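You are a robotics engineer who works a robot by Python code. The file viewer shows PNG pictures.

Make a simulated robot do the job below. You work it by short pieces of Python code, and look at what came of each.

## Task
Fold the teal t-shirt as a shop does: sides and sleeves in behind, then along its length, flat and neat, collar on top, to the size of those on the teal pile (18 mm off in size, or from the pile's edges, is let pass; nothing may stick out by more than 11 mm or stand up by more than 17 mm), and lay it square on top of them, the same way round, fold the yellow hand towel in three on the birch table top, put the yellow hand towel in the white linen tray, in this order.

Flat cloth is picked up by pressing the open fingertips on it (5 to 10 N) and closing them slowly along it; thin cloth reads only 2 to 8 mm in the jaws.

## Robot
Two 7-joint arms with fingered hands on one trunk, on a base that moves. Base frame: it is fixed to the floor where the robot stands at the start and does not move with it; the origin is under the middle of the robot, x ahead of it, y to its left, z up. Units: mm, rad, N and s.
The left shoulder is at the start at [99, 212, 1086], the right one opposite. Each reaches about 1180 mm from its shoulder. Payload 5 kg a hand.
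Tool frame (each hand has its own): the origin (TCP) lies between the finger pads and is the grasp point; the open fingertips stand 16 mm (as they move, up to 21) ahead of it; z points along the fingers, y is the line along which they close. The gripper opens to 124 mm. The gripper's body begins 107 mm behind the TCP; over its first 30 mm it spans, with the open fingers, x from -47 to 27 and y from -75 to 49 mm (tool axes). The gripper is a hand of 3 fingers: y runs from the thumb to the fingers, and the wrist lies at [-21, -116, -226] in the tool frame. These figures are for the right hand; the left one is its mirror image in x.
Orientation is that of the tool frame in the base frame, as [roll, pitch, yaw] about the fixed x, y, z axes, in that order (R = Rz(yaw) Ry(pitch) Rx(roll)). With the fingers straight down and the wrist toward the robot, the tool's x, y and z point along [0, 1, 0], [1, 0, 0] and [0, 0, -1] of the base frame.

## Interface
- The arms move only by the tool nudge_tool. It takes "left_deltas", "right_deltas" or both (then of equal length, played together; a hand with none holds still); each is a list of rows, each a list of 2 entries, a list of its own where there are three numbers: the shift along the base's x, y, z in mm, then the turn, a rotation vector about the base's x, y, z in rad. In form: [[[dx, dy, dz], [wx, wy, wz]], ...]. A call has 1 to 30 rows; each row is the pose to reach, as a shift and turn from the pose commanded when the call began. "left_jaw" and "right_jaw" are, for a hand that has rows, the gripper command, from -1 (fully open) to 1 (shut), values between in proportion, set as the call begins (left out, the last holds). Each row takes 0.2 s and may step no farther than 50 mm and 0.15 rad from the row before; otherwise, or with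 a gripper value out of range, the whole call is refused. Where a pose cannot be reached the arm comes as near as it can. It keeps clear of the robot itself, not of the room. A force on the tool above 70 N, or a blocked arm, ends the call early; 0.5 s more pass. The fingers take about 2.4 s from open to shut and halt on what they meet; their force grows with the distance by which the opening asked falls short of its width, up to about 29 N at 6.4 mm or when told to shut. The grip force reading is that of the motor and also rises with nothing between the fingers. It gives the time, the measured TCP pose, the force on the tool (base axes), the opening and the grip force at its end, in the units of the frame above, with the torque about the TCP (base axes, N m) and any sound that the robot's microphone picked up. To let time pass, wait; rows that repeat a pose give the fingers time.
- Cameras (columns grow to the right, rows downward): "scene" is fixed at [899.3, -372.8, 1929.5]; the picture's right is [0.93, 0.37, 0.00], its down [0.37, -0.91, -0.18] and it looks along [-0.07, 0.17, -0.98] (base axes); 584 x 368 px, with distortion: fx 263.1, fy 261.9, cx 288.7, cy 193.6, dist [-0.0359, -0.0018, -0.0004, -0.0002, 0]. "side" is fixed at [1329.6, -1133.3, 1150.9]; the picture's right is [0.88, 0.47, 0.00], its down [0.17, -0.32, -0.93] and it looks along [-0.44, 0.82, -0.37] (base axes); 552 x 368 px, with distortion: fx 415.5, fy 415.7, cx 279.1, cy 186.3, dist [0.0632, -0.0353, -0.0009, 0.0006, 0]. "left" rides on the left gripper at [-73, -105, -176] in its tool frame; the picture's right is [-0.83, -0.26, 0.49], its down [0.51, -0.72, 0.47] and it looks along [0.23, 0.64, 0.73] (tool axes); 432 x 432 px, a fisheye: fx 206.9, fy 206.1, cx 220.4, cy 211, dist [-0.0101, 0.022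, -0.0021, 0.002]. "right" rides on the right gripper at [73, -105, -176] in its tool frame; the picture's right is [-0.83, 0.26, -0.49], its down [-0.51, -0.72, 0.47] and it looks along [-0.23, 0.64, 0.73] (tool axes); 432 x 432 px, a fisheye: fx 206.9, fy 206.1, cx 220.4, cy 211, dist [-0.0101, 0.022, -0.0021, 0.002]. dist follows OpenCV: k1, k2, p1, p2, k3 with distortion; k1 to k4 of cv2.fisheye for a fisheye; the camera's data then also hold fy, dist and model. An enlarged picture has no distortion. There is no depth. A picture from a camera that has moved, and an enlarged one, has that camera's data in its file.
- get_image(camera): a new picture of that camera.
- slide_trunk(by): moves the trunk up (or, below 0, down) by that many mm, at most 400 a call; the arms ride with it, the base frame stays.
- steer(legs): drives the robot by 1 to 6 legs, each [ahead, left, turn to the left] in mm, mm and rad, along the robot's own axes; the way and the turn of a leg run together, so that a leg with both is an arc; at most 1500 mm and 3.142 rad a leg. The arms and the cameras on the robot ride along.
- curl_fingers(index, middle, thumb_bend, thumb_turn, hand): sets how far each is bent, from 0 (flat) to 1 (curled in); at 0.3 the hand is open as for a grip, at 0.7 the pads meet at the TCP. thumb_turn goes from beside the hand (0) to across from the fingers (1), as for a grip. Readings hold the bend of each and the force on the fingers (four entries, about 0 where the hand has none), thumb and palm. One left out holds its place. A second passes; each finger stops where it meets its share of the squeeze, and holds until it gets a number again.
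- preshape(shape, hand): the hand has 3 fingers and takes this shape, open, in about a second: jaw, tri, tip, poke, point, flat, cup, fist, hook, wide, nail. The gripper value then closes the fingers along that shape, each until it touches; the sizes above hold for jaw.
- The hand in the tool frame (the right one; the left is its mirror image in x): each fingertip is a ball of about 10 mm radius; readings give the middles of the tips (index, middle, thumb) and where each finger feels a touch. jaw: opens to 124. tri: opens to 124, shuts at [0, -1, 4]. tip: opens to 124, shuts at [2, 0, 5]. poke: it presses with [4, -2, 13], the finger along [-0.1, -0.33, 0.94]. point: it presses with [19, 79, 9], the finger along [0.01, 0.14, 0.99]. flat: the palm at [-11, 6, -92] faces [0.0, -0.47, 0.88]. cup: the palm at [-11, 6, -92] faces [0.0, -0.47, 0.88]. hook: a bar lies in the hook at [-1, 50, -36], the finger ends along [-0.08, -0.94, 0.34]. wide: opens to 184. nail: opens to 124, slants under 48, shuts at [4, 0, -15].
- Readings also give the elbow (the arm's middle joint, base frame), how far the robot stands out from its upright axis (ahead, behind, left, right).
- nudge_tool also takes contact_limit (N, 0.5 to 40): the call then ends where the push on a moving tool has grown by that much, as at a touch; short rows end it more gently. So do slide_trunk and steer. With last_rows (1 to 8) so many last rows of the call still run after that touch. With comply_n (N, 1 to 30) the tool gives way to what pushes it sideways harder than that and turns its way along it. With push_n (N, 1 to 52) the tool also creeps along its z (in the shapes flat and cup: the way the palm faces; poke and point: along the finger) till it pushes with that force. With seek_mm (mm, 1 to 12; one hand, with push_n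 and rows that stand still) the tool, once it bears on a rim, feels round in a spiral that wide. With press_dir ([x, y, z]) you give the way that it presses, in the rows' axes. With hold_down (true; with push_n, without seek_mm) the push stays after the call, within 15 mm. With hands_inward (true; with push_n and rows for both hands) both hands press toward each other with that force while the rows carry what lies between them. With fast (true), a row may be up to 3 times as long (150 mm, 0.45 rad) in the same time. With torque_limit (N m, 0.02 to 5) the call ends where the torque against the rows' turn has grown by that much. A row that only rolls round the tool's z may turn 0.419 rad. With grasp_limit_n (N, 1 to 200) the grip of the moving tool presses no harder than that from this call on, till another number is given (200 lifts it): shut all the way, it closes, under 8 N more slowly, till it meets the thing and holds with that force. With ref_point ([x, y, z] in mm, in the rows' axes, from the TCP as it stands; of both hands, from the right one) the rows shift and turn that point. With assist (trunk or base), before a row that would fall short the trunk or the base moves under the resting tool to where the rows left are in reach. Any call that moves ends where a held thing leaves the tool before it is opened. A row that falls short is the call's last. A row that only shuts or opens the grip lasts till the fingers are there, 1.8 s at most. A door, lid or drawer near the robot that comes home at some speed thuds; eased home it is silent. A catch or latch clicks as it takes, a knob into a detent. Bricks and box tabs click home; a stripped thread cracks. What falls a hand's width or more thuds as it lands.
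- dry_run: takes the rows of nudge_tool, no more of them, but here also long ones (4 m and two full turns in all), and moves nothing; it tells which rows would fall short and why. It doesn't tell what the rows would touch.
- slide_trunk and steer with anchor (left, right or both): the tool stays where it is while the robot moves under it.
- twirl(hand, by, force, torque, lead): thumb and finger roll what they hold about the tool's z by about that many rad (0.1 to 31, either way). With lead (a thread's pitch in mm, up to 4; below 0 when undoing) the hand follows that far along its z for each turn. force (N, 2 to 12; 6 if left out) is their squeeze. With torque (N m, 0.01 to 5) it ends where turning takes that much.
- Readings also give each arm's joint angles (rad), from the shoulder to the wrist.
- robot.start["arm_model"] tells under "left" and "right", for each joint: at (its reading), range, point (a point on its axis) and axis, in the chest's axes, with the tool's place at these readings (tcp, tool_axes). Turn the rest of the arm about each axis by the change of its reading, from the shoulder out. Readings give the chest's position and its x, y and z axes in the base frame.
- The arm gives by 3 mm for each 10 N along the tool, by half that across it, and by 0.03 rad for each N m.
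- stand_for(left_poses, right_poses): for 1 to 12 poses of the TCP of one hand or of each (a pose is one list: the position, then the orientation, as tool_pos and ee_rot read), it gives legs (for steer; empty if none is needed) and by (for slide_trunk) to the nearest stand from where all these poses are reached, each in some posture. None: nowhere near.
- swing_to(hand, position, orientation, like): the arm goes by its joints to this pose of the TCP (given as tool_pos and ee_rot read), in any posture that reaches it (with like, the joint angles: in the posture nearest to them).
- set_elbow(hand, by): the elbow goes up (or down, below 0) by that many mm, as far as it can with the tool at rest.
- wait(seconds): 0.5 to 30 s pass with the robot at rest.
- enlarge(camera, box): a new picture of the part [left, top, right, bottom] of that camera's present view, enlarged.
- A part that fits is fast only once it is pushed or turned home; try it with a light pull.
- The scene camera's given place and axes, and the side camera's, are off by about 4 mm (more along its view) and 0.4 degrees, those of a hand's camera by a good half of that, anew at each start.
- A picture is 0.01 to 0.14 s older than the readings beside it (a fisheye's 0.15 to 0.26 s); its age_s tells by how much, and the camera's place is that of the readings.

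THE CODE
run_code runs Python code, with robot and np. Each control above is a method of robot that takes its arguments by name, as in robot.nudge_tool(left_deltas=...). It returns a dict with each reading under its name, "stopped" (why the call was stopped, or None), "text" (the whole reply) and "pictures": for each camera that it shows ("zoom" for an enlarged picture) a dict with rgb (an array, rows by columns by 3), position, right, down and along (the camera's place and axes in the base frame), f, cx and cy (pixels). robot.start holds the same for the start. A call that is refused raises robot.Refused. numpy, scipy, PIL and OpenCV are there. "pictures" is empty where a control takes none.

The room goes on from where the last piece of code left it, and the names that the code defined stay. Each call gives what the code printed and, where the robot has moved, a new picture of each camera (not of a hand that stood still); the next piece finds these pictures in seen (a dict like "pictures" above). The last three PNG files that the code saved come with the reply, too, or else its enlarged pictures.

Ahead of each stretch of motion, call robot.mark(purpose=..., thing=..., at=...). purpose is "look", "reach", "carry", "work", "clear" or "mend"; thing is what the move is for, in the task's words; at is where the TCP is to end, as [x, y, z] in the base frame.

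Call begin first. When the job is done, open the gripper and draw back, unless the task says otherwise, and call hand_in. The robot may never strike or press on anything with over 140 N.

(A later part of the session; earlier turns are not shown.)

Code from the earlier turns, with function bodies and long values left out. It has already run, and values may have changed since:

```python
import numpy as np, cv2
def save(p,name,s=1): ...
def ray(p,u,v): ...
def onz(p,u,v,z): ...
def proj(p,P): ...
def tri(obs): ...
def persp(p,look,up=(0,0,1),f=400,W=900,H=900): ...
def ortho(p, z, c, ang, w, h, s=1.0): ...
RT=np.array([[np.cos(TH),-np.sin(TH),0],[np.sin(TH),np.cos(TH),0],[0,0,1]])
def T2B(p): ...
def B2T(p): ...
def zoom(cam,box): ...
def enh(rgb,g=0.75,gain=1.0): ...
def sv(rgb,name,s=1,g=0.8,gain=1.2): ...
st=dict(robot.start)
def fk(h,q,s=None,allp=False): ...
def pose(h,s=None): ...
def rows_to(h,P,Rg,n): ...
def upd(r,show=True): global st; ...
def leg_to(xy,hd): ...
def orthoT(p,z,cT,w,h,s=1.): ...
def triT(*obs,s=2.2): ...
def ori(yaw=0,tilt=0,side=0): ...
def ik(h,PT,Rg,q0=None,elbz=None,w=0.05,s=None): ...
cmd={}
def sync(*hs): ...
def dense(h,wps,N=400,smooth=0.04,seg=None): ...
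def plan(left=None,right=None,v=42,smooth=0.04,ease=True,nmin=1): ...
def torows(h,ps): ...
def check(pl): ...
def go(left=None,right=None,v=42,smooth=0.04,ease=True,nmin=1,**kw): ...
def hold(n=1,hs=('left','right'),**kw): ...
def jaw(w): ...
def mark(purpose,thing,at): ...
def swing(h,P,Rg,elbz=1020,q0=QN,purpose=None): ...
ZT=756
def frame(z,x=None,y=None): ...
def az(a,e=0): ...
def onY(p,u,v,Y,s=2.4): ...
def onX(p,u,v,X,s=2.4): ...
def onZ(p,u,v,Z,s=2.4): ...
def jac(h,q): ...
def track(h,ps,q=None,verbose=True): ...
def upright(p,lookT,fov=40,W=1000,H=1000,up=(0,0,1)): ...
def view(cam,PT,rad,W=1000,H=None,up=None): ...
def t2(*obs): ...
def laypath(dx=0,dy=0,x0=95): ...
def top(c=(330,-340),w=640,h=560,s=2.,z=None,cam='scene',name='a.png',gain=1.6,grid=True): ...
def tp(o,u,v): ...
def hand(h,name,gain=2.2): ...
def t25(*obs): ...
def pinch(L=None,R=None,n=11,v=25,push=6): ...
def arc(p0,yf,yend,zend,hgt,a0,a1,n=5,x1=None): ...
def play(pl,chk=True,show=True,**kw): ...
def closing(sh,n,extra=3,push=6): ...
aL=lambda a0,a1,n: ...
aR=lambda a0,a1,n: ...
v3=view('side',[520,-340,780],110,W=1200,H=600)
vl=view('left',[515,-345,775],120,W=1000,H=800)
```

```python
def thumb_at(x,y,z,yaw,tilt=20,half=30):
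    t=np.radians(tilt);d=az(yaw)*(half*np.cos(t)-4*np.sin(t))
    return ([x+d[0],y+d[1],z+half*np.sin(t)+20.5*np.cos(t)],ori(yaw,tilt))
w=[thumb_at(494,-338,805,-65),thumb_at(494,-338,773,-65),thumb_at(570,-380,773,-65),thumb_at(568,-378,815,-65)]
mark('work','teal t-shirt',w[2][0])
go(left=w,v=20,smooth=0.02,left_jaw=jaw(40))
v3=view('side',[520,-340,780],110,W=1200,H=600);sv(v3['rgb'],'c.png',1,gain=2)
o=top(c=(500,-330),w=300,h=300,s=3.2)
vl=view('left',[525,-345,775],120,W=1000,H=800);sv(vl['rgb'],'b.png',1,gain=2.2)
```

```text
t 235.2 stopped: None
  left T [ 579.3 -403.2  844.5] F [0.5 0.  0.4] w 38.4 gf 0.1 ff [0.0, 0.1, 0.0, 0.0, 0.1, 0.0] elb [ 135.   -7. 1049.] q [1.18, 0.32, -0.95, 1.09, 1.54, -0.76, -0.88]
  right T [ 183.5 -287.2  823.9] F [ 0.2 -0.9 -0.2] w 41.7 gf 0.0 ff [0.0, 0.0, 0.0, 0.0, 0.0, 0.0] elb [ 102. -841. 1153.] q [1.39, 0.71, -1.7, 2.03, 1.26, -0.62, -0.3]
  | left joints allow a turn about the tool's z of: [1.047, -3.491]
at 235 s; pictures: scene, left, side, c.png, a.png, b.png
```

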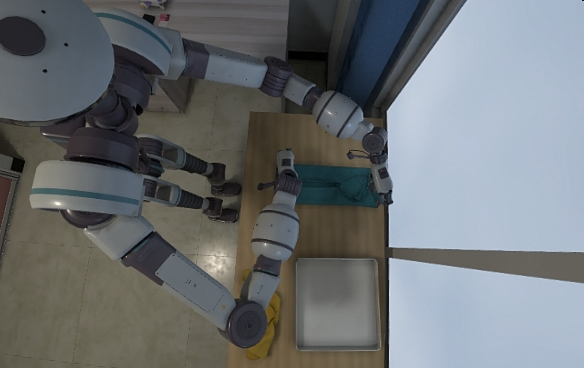

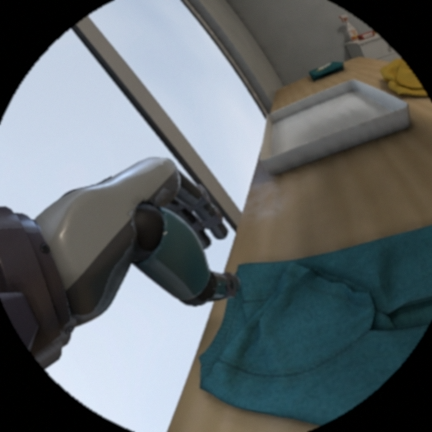

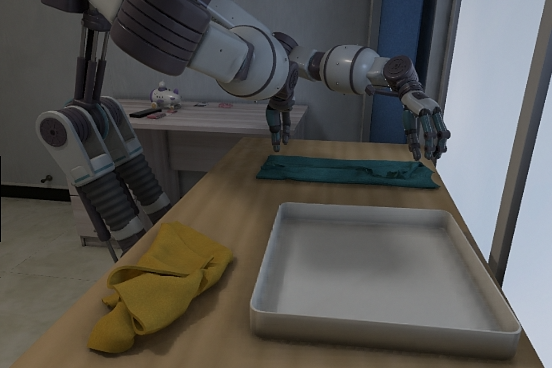

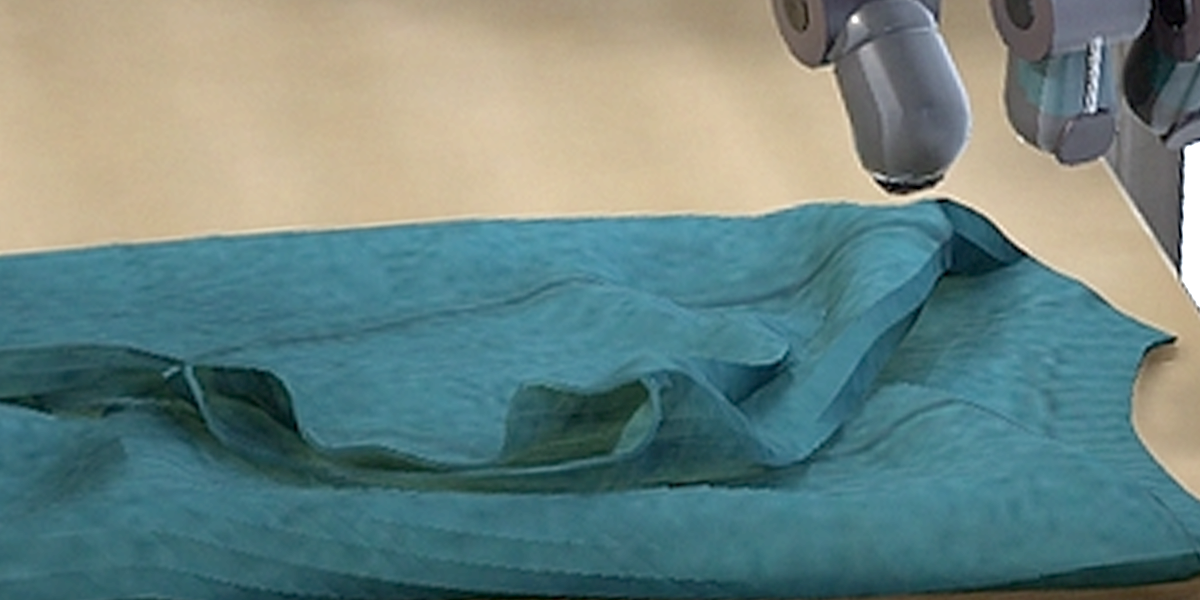

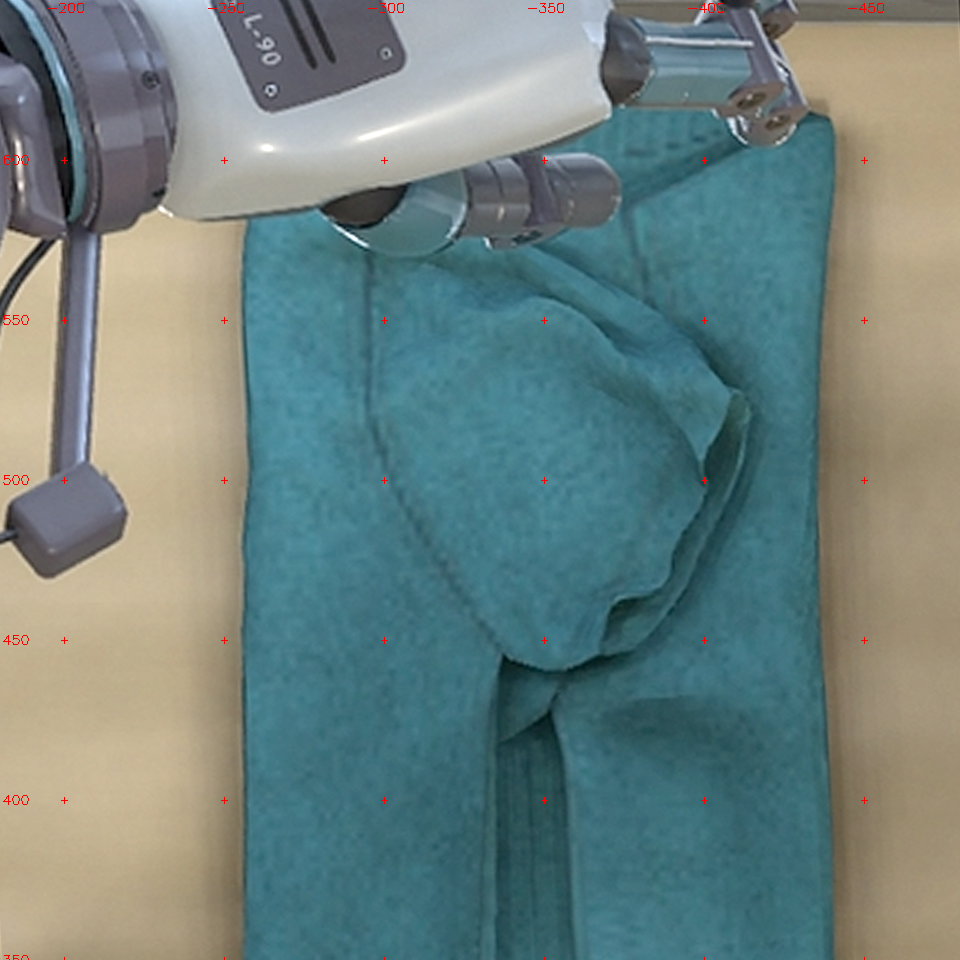

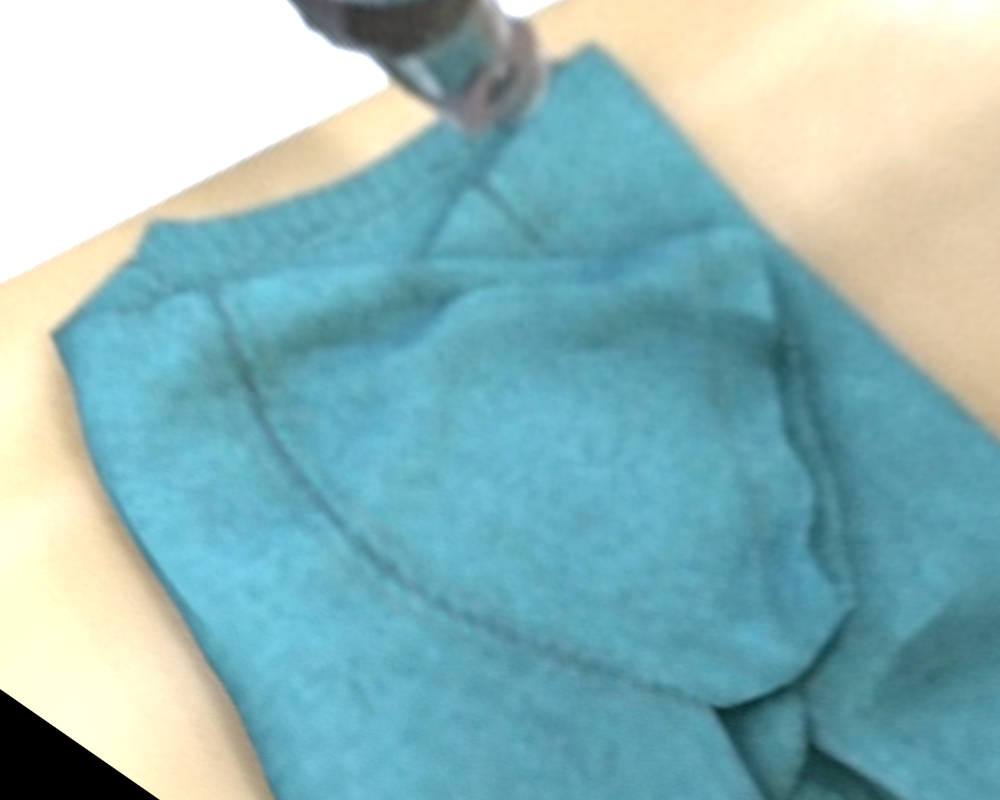

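```python
def oL(yaw=-8,tilt=2,side=-10): return ori(yaw,tilt,side)
def oR(yaw=8,tilt=2,side=10): return ori(yaw,tilt,side)
print('left z',oL().as_matrix()[:,2]@RT,'right z',oR().as_matrix()[:,2]@RT)
o=top(c=(390,-350),w=400,h=540,s=2.2)
HL=np.array([167,-288,783.]);HR=np.array([167,-410,783.])
L=[([400,-250,880],ori(-35,5)),(HL+[0,0,60],oL()),(HL,oL()),(HL+[30,0,0],oL()),(HL+[-60,0,5],oL()),(HL+[120,0,150],oL(tilt=5)),(HL+[315,0,20],oL(tilt=10))]
Rr=[([170,-430,860],ori(40,5)),(HR+[0,0,60],oR()),(HR,oR()),(HR+[30,0,0],oR()),(HR+[-60,0,5],oR()),(HR+[120,0,150],oR(tilt=5)),(HR+[315,0,20],oR(tilt=10))]
pl=plan(left=L,right=Rr,smooth=0.01);print(check(pl)[1]);track('left',pl['left']);track('right',pl['right'])
```

```text
left z [ 0.  -0.2 -1. ] right z [ 0.   0.2 -1. ]
every row is in reach
left fingertips at the last pose, as now bent (base frame): [[1070.0, 19.0, 804.0], [1066.0, 43.0, 799.0], [1009.0, 17.0, 792.0]]
right fingertips at the last pose, as now bent (base frame): [[1102.0, -73.0, 805.0], [1113.0, -93.0, 801.0], [1052.0, -107.0, 795.0]]
left end q [0.88, 0.55, -0.9, 1.68, 0.33, -0.92, 0.85] elb [ 16.  95. 990.] min elb z 981 max err 0.0
right end q [1.07, 0.66, -1.18, 1.68, 0.36, -0.84, 1.07] elb [  49. -820. 1054.] min elb z 1043 max err 0.0
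at 235 s; pictures: scene, side, a.png
```

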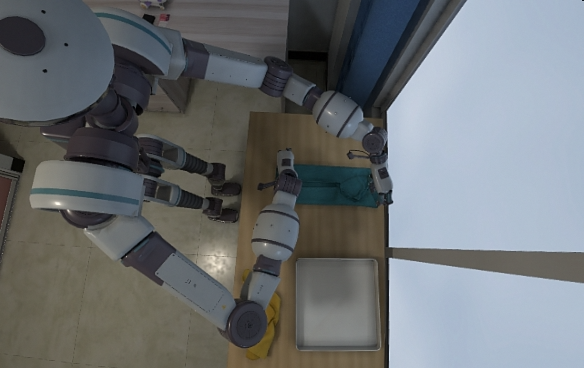

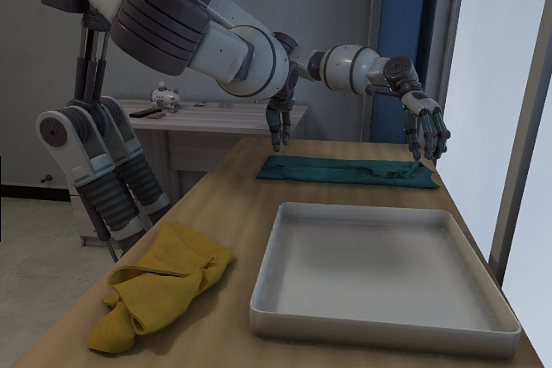

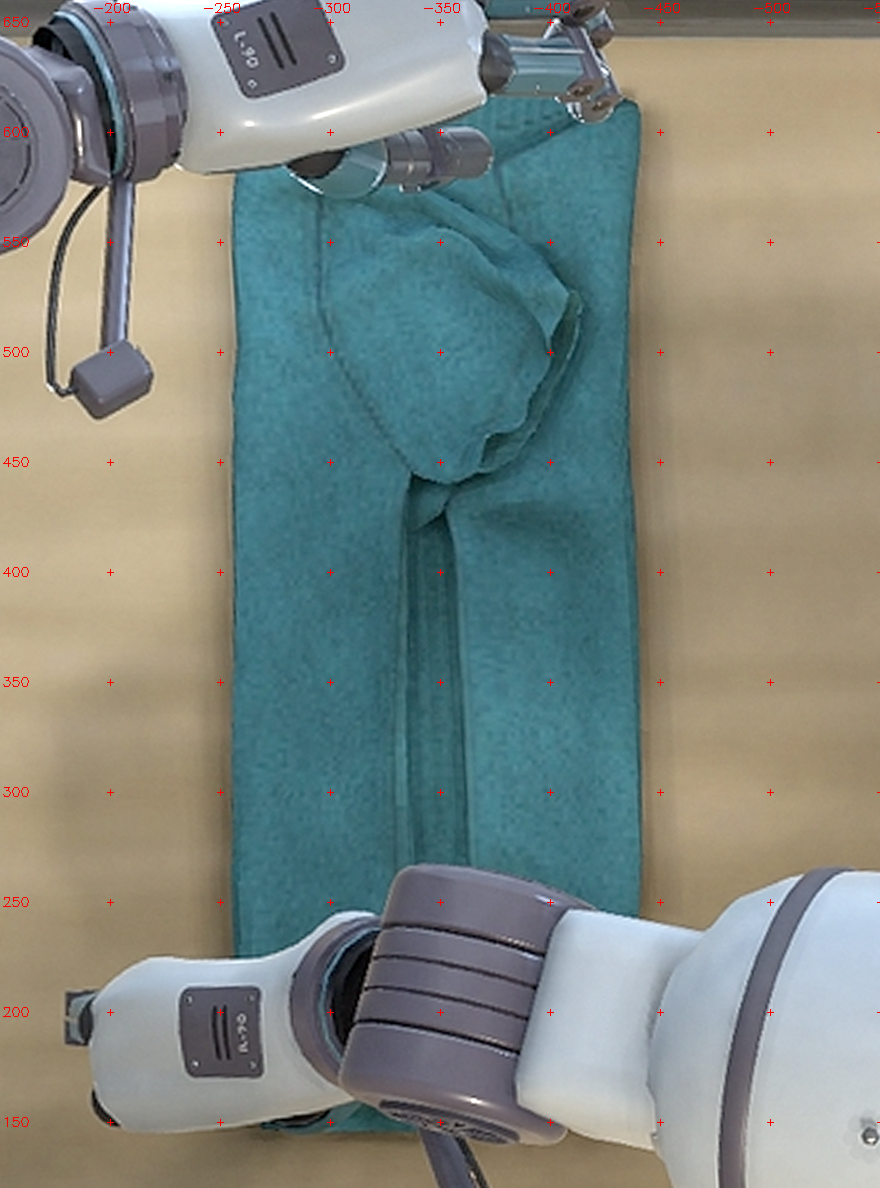

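```python
import inspect
print(pose('left'), pose('right'))
```

```text
(array([1168.3,  -56.3,  844.5]), Rotation.from_matrix(array([[ 0.7,  0.6,  0.2],
                            [ 0.7, -0.7, -0.2],
                            [ 0. ,  0.3, -0.9]]))) (array([756.2, -72.9, 823.9]), Rotation.from_matrix(array([[-0.9, -0.3, -0. ],
                            [-0.3,  0.9,  0.1],
                            [ 0. ,  0.1, -1. ]])))
at 235 s; pictures: none, as the robot has not moved
```

```python
tp=top((390,-350),420,600,2.2,name='a.png')
v=view('side',[390,-350,765],280,1100,600);sv(v['rgb'],'b.png',1)
sv(robot.get_image(camera='scene')['pictures']['scene']['rgb'],'c.png',2)
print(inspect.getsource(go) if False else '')
print(oL().as_euler('xyz'),oR().as_euler('xyz'))
```

```text
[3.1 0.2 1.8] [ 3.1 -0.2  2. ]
at 235 s; pictures: a.png, b.png, c.png
```

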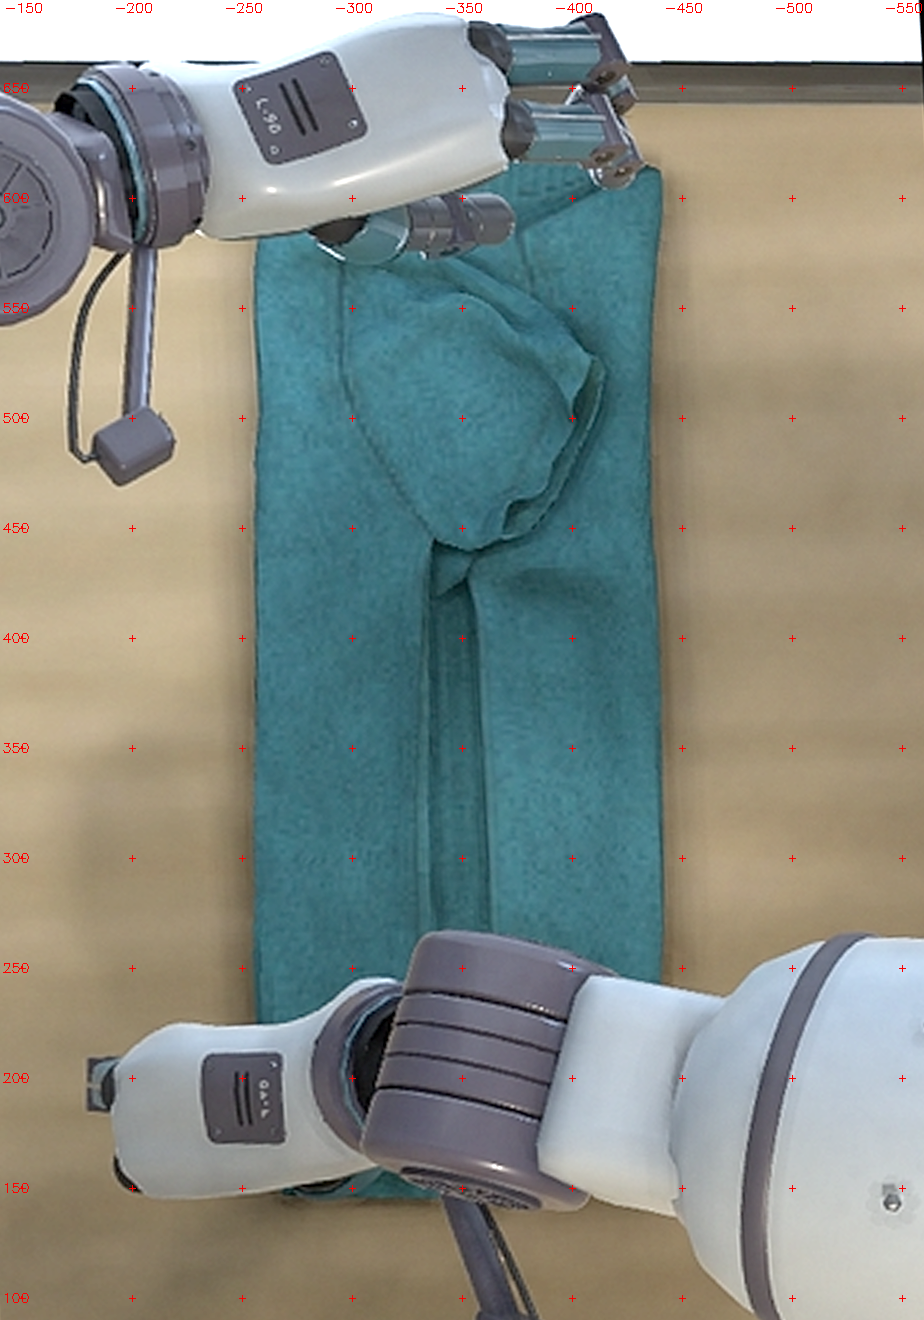

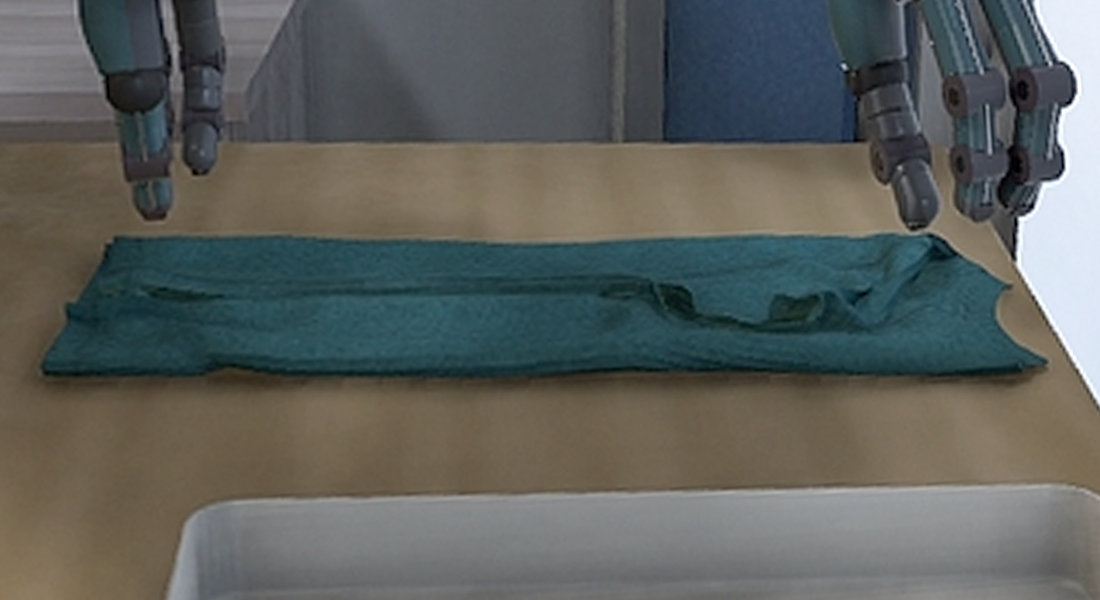

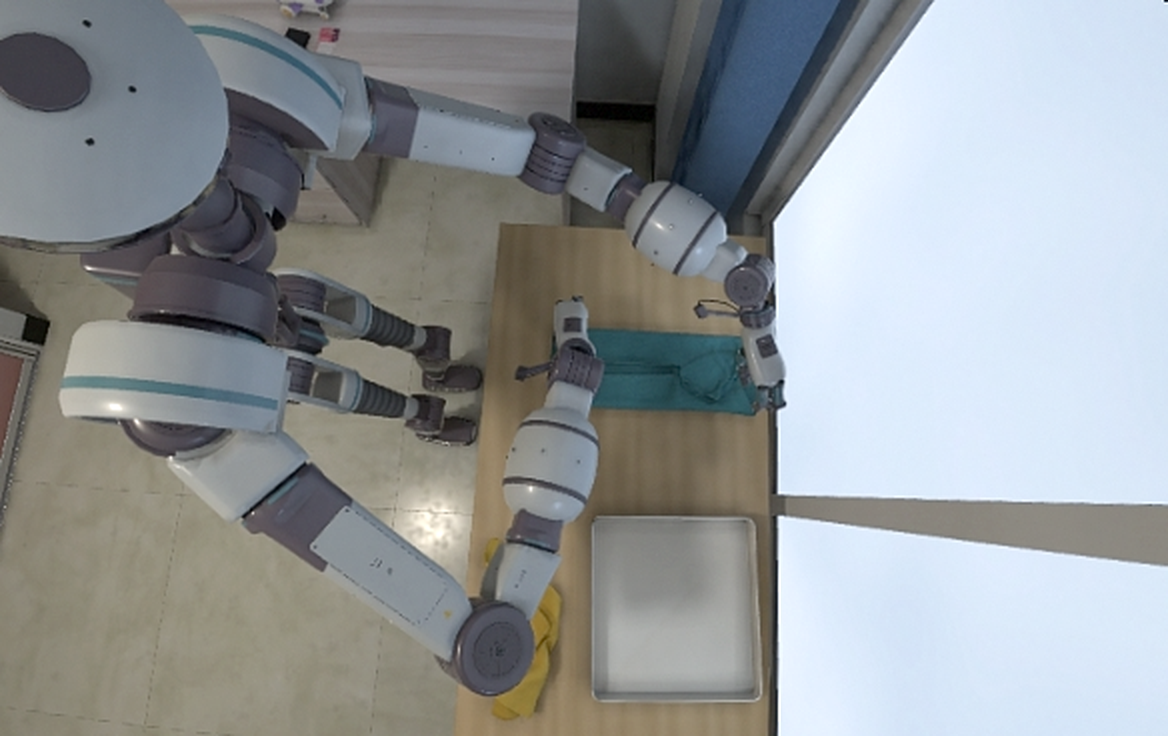

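```python
HL=np.array([167,-288,783.]);HR=np.array([167,-410,783.])
mark('reach','teal t-shirt',HL)
r=go(left=[([400,-250,880],ori(-35,5)),(HL+[0,0,60],oL()),(HL+[0,0,22],oL())],right=[([170,-430,860],ori(40,5)),(HR+[0,0,60],oR()),(HR+[0,0,22],oR())],left_jaw=jaw(50),right_jaw=jaw(50))
print(st['left_fingertips'],st['right_fingertips'])
hand('left','a.png');hand('right','b.png')
v=view('side',[200,-350,780],130,1100,700);sv(v['rgb'],'c.png',1)
```

```text
t 238.7 stopped: None
  left T [ 166.7 -287.8  805.3] F [-0.8  0.5  0.1] w 47.3 gf 0.1 ff [0.1, 0.1, 0.0, 0.0, 0.0, 0.1] elb [-149.  181.  978.] q [0.47, 0.77, -0.93, 2.33, 0.09, -1.24, 1.1]
  right T [ 166.7 -411.5  804.4] F [-1.2  0.5  0. ] w 50.8 gf 0.1 ff [0.0, 0.0, 0.0, 0.0, 0.0, 0.0] elb [ -79. -910. 1051.] q [0.77, 0.91, -1.26, 2.33, 0.11, -1.18, 1.35]
  | left joints allow a turn about the tool's z of: [5.236, -1.222] | right joints allow a turn about the tool's z of: [1.047, -1.222]
[[-7.9, 35.4, 5.1], [15.8, 35.0, 5.1], [-0.3, -36.0, 4.8]] [[7.8, 34.8, 5.2], [-16.8, 34.5, 5.0], [1.1, -35.8, 3.2]]
at 239 s; pictures: scene, right, left, side, a.png, b.png, c.png
```

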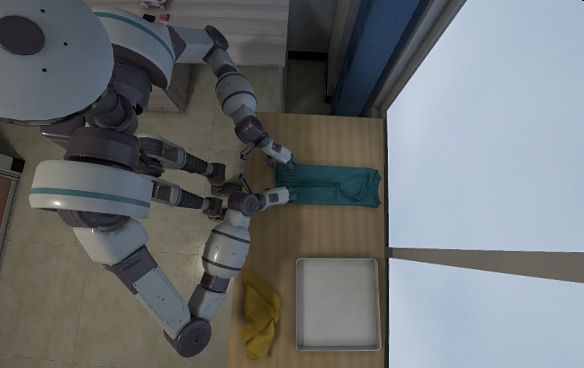

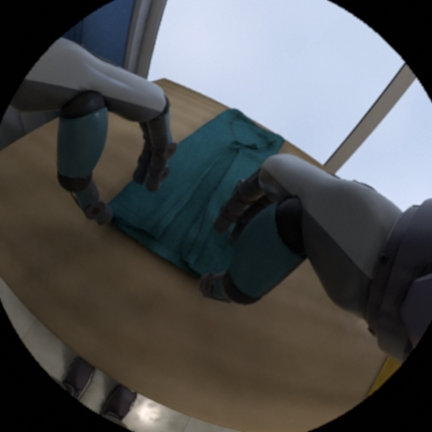

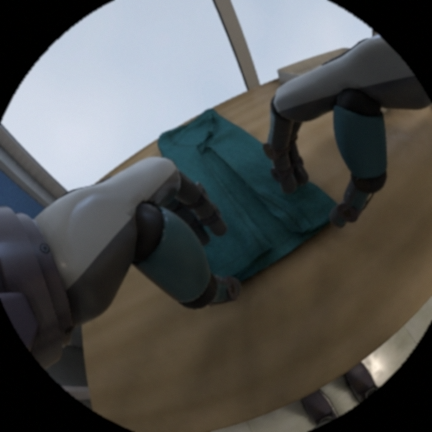

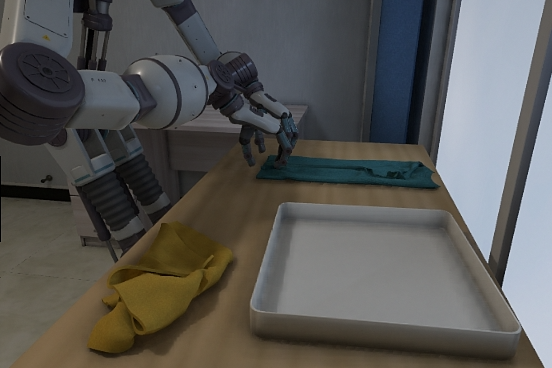

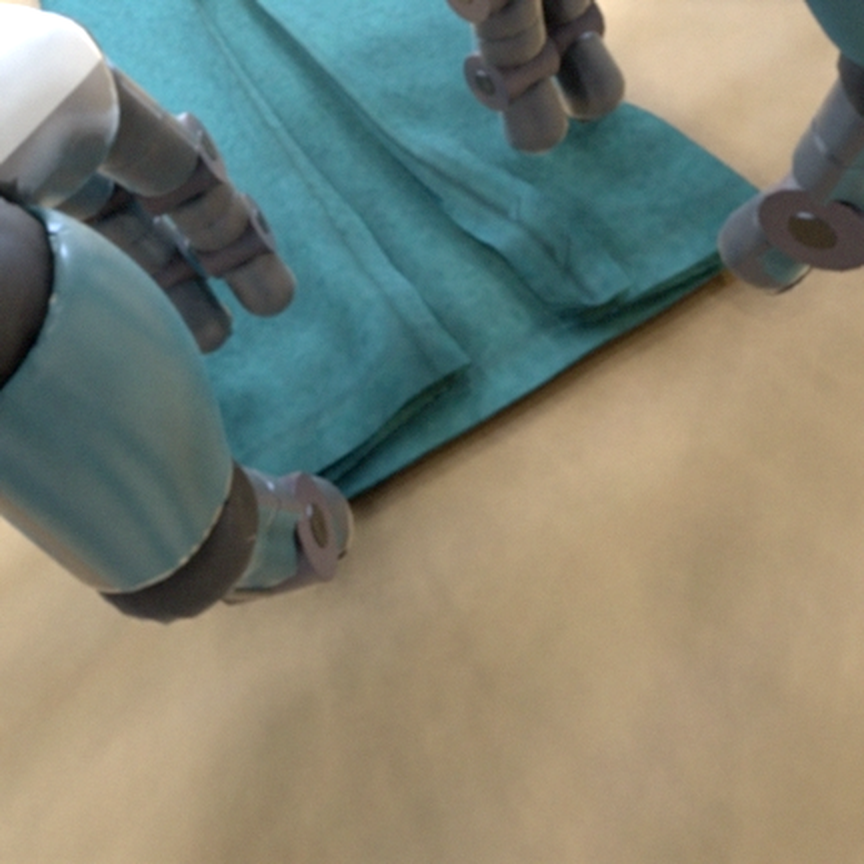

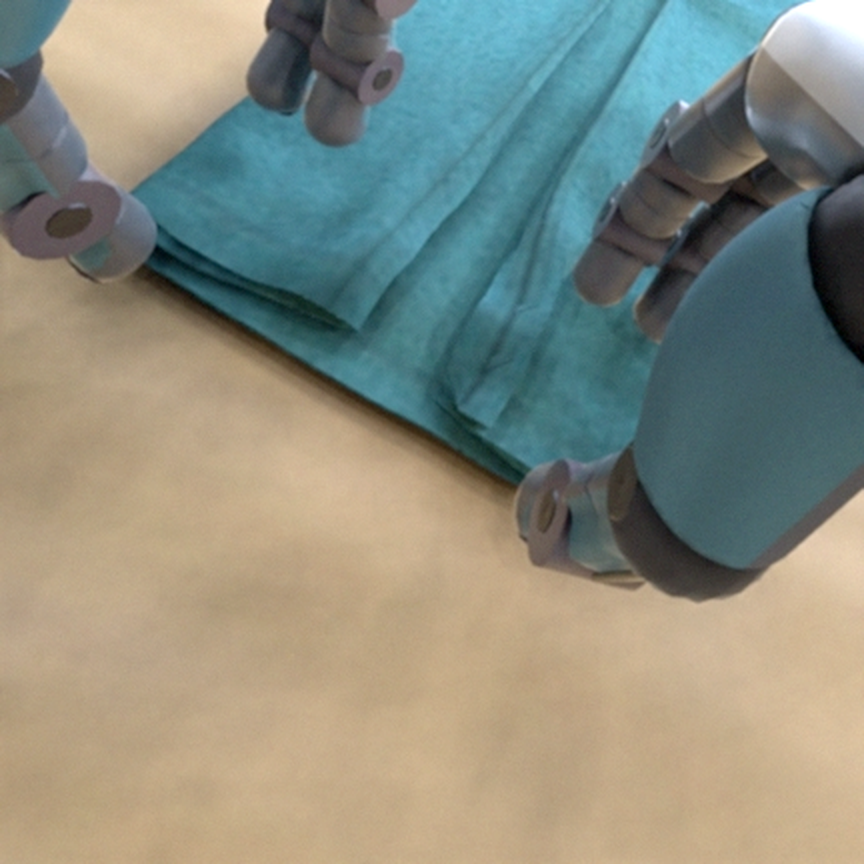

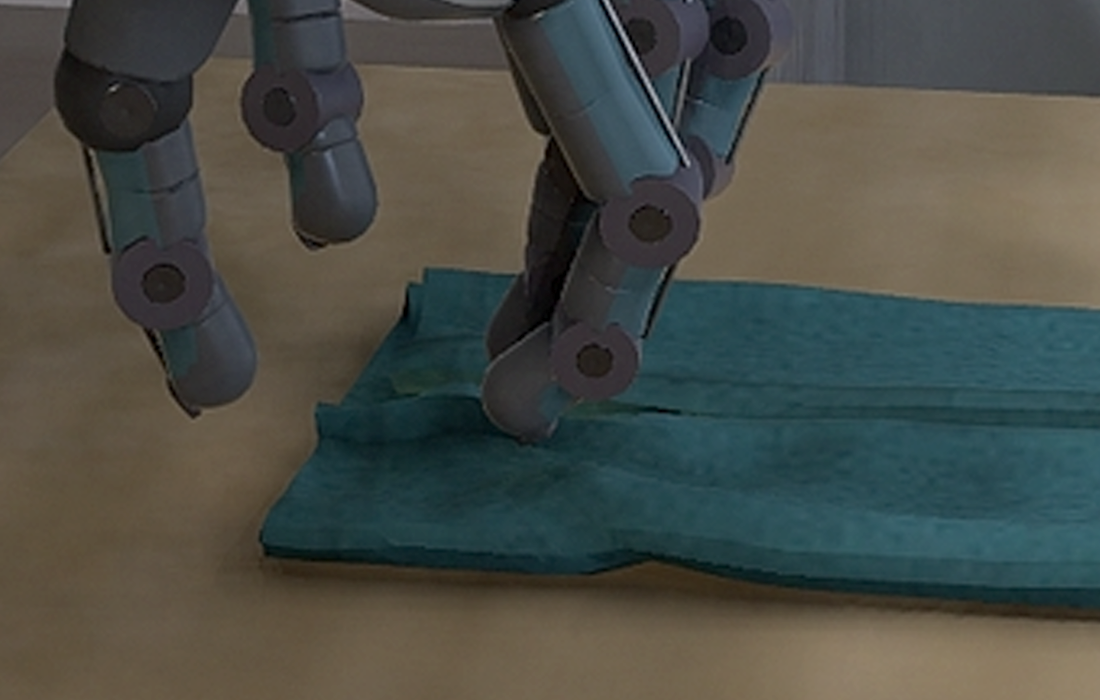

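```python
go(left=[(HL,oL())],right=[(HR,oR())],v=15,show=False)
hold(3,push_n=6,show=False);print('touch',[(h,B2T(pose(h)[0]).round(1).tolist(),st[h+'_finger forces'],st[h+'_force'],st[h+'_fingertips']) for h in('left','right')])
hand('left','a.png');hand('right','b.png')
v=view('side',[200,-350,780],130,1100,700);sv(v['rgb'],'c.png',1)
```

```text
touch [('left', [167.2, -286.5, 779.6], [0.0, 0.0, 0.0, 0.1, 0.0, 0.1], [1.0, -0.2, 3.7], [[-7.9, 35.4, 5.1], [16.4, 34.8, 4.1], [-0.3, -36.0, 4.8]]), ('right', [168.0, -409.4, 779.1], [0.0, 0.1, 0.0, 0.0, 0.0, 0.1], [1.0, -0.7, 5.6], [[7.8, 34.8, 5.2], [-16.2, 34.1, 3.8], [1.1, -35.8, 3.2]])]
at 241 s; pictures: scene, right, left, side, a.png, b.png, c.png
```

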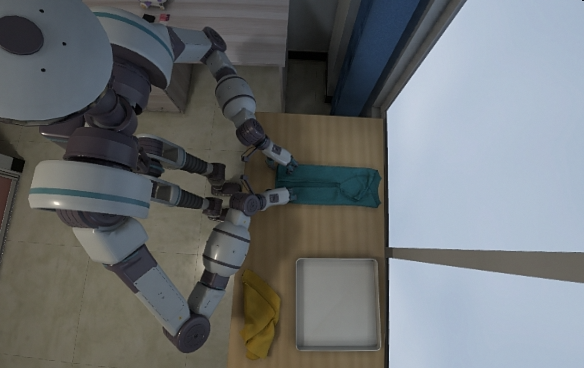

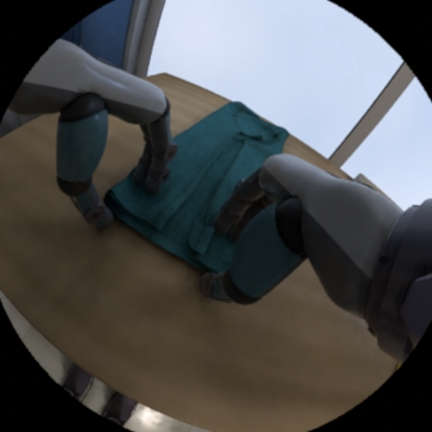

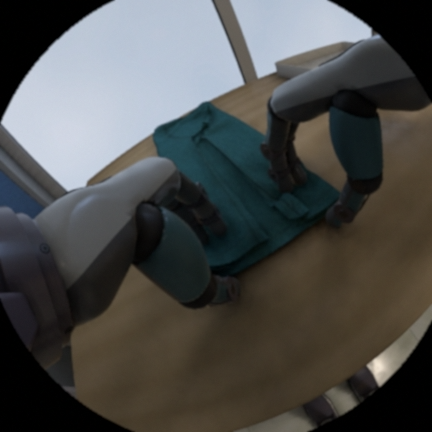

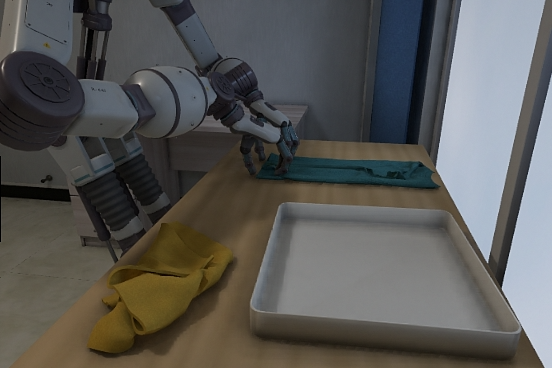

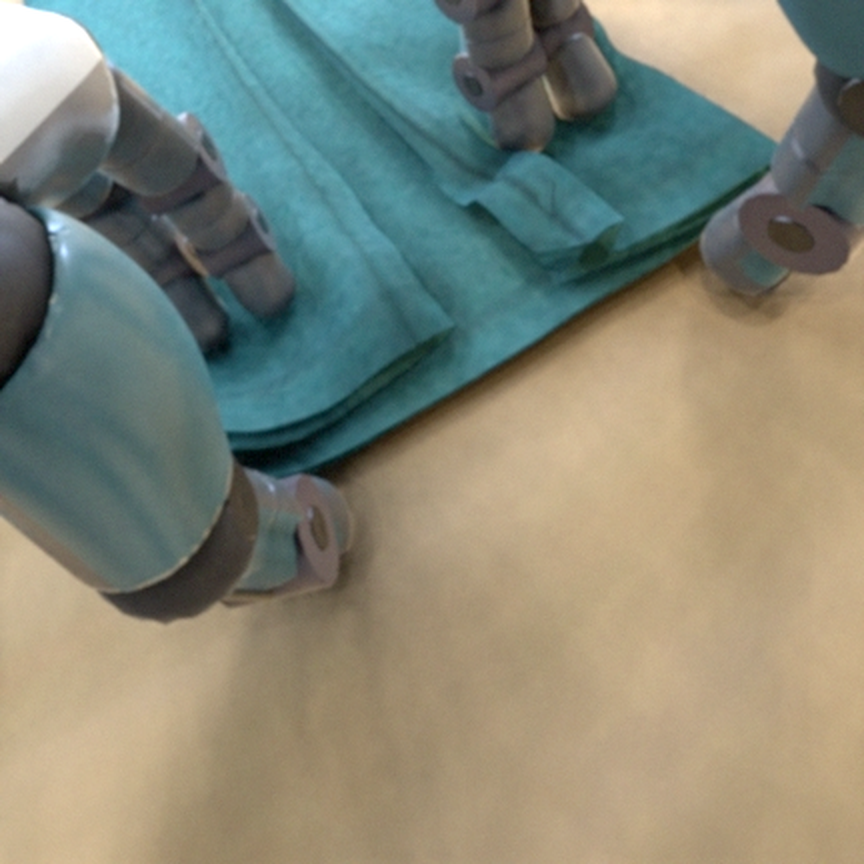

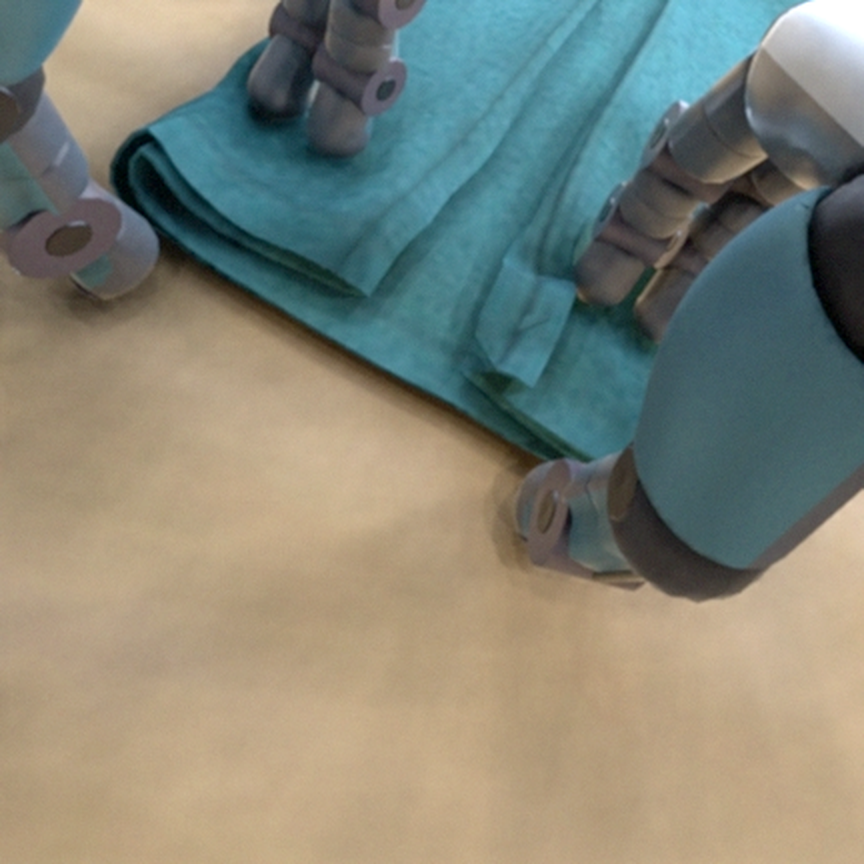

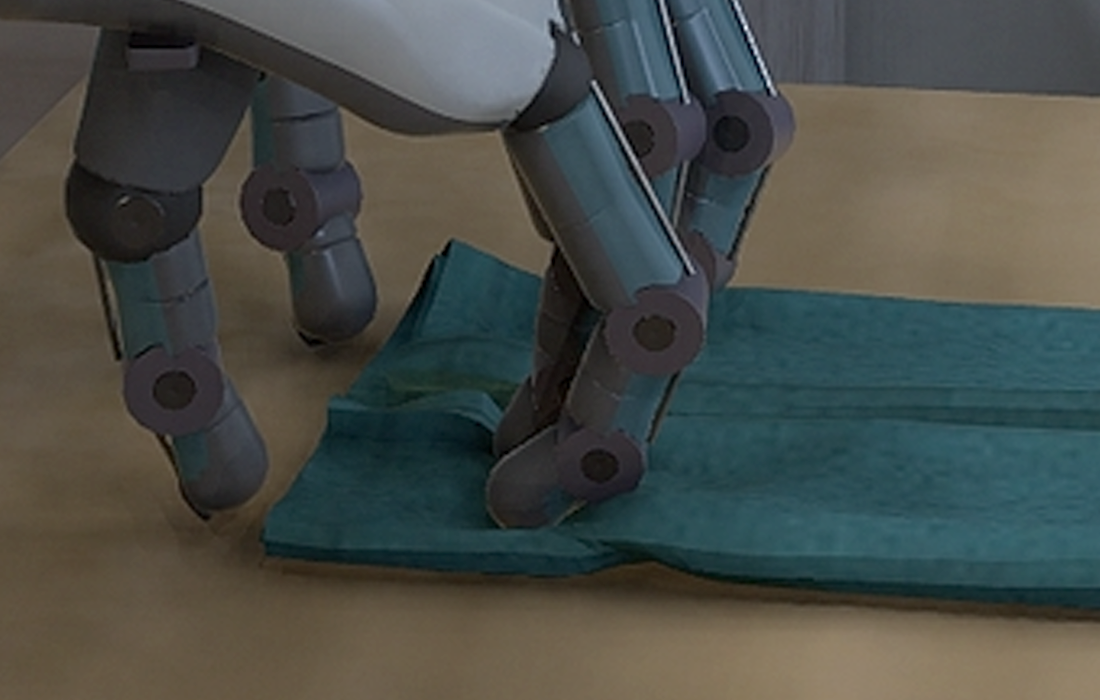

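```python
mark('work','teal t-shirt',HL+[28,0,-4])
n=11;pl={}
for h,yw,sd in(('left',-8,-10),('right',8,10)):
    p=cmd[h][0];d=az(yw)*28
    pl[h]=[(p+np.array([d[0],d[1],0])*min(1,k/n),ori(yw,2+3.5*min(1,k/3),sd)) for k in range(1,n+4)]
print(cmd['left'][0],cmd['right'][0])
r=play(pl,chk=False,left_jaw=1,right_jaw=1,push_n=6)
print([st[h+'_fingertips'] for h in('left','right')])
hand('left','a.png');hand('right','b.png')
v=view('side',[200,-350,780],130,1100,700);sv(v['rgb'],'c.png',1)
```

```text
[ 167.2 -286.5  779.6] [ 168.  -409.4  779.1]
t 243.8 stopped: None
  left T [ 194.1 -291.4  779.7] F [-0.4 -0.6  5.4] w 0.0 gf 29.1 ff [0.1, 0.0, 0.1, 0.0, 0.0, 0.1] elb [-155.  170.  966.] q [0.46, 0.74, -0.92, 2.23, 0.03, -1.14, 1.1]
  right T [ 195.5 -403.3  778.9] F [-1.6 -1.3  6.5] w 0.0 gf 29.3 ff [0.0, 0.0, 0.0, 0.1, 0.0, 0.1] elb [ -82. -894. 1032.] q [0.74, 0.86, -1.25, 2.24, 0.03, -1.11, 1.34]
  | left joints allow a turn about the tool's z of: [5.236, -1.396] | right joints allow a turn about the tool's z of: [1.222, -1.396]
[[[-7.2, 7.2, 6.1], [14.9, 6.6, 2.8], [1.2, -12.1, 4.0]], [[10.2, 6.6, 5.5], [-15.4, 8.0, 3.7], [-0.4, -11.7, 3.5]]]
at 244 s; pictures: scene, right, left, side, a.png, b.png, c.png
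```

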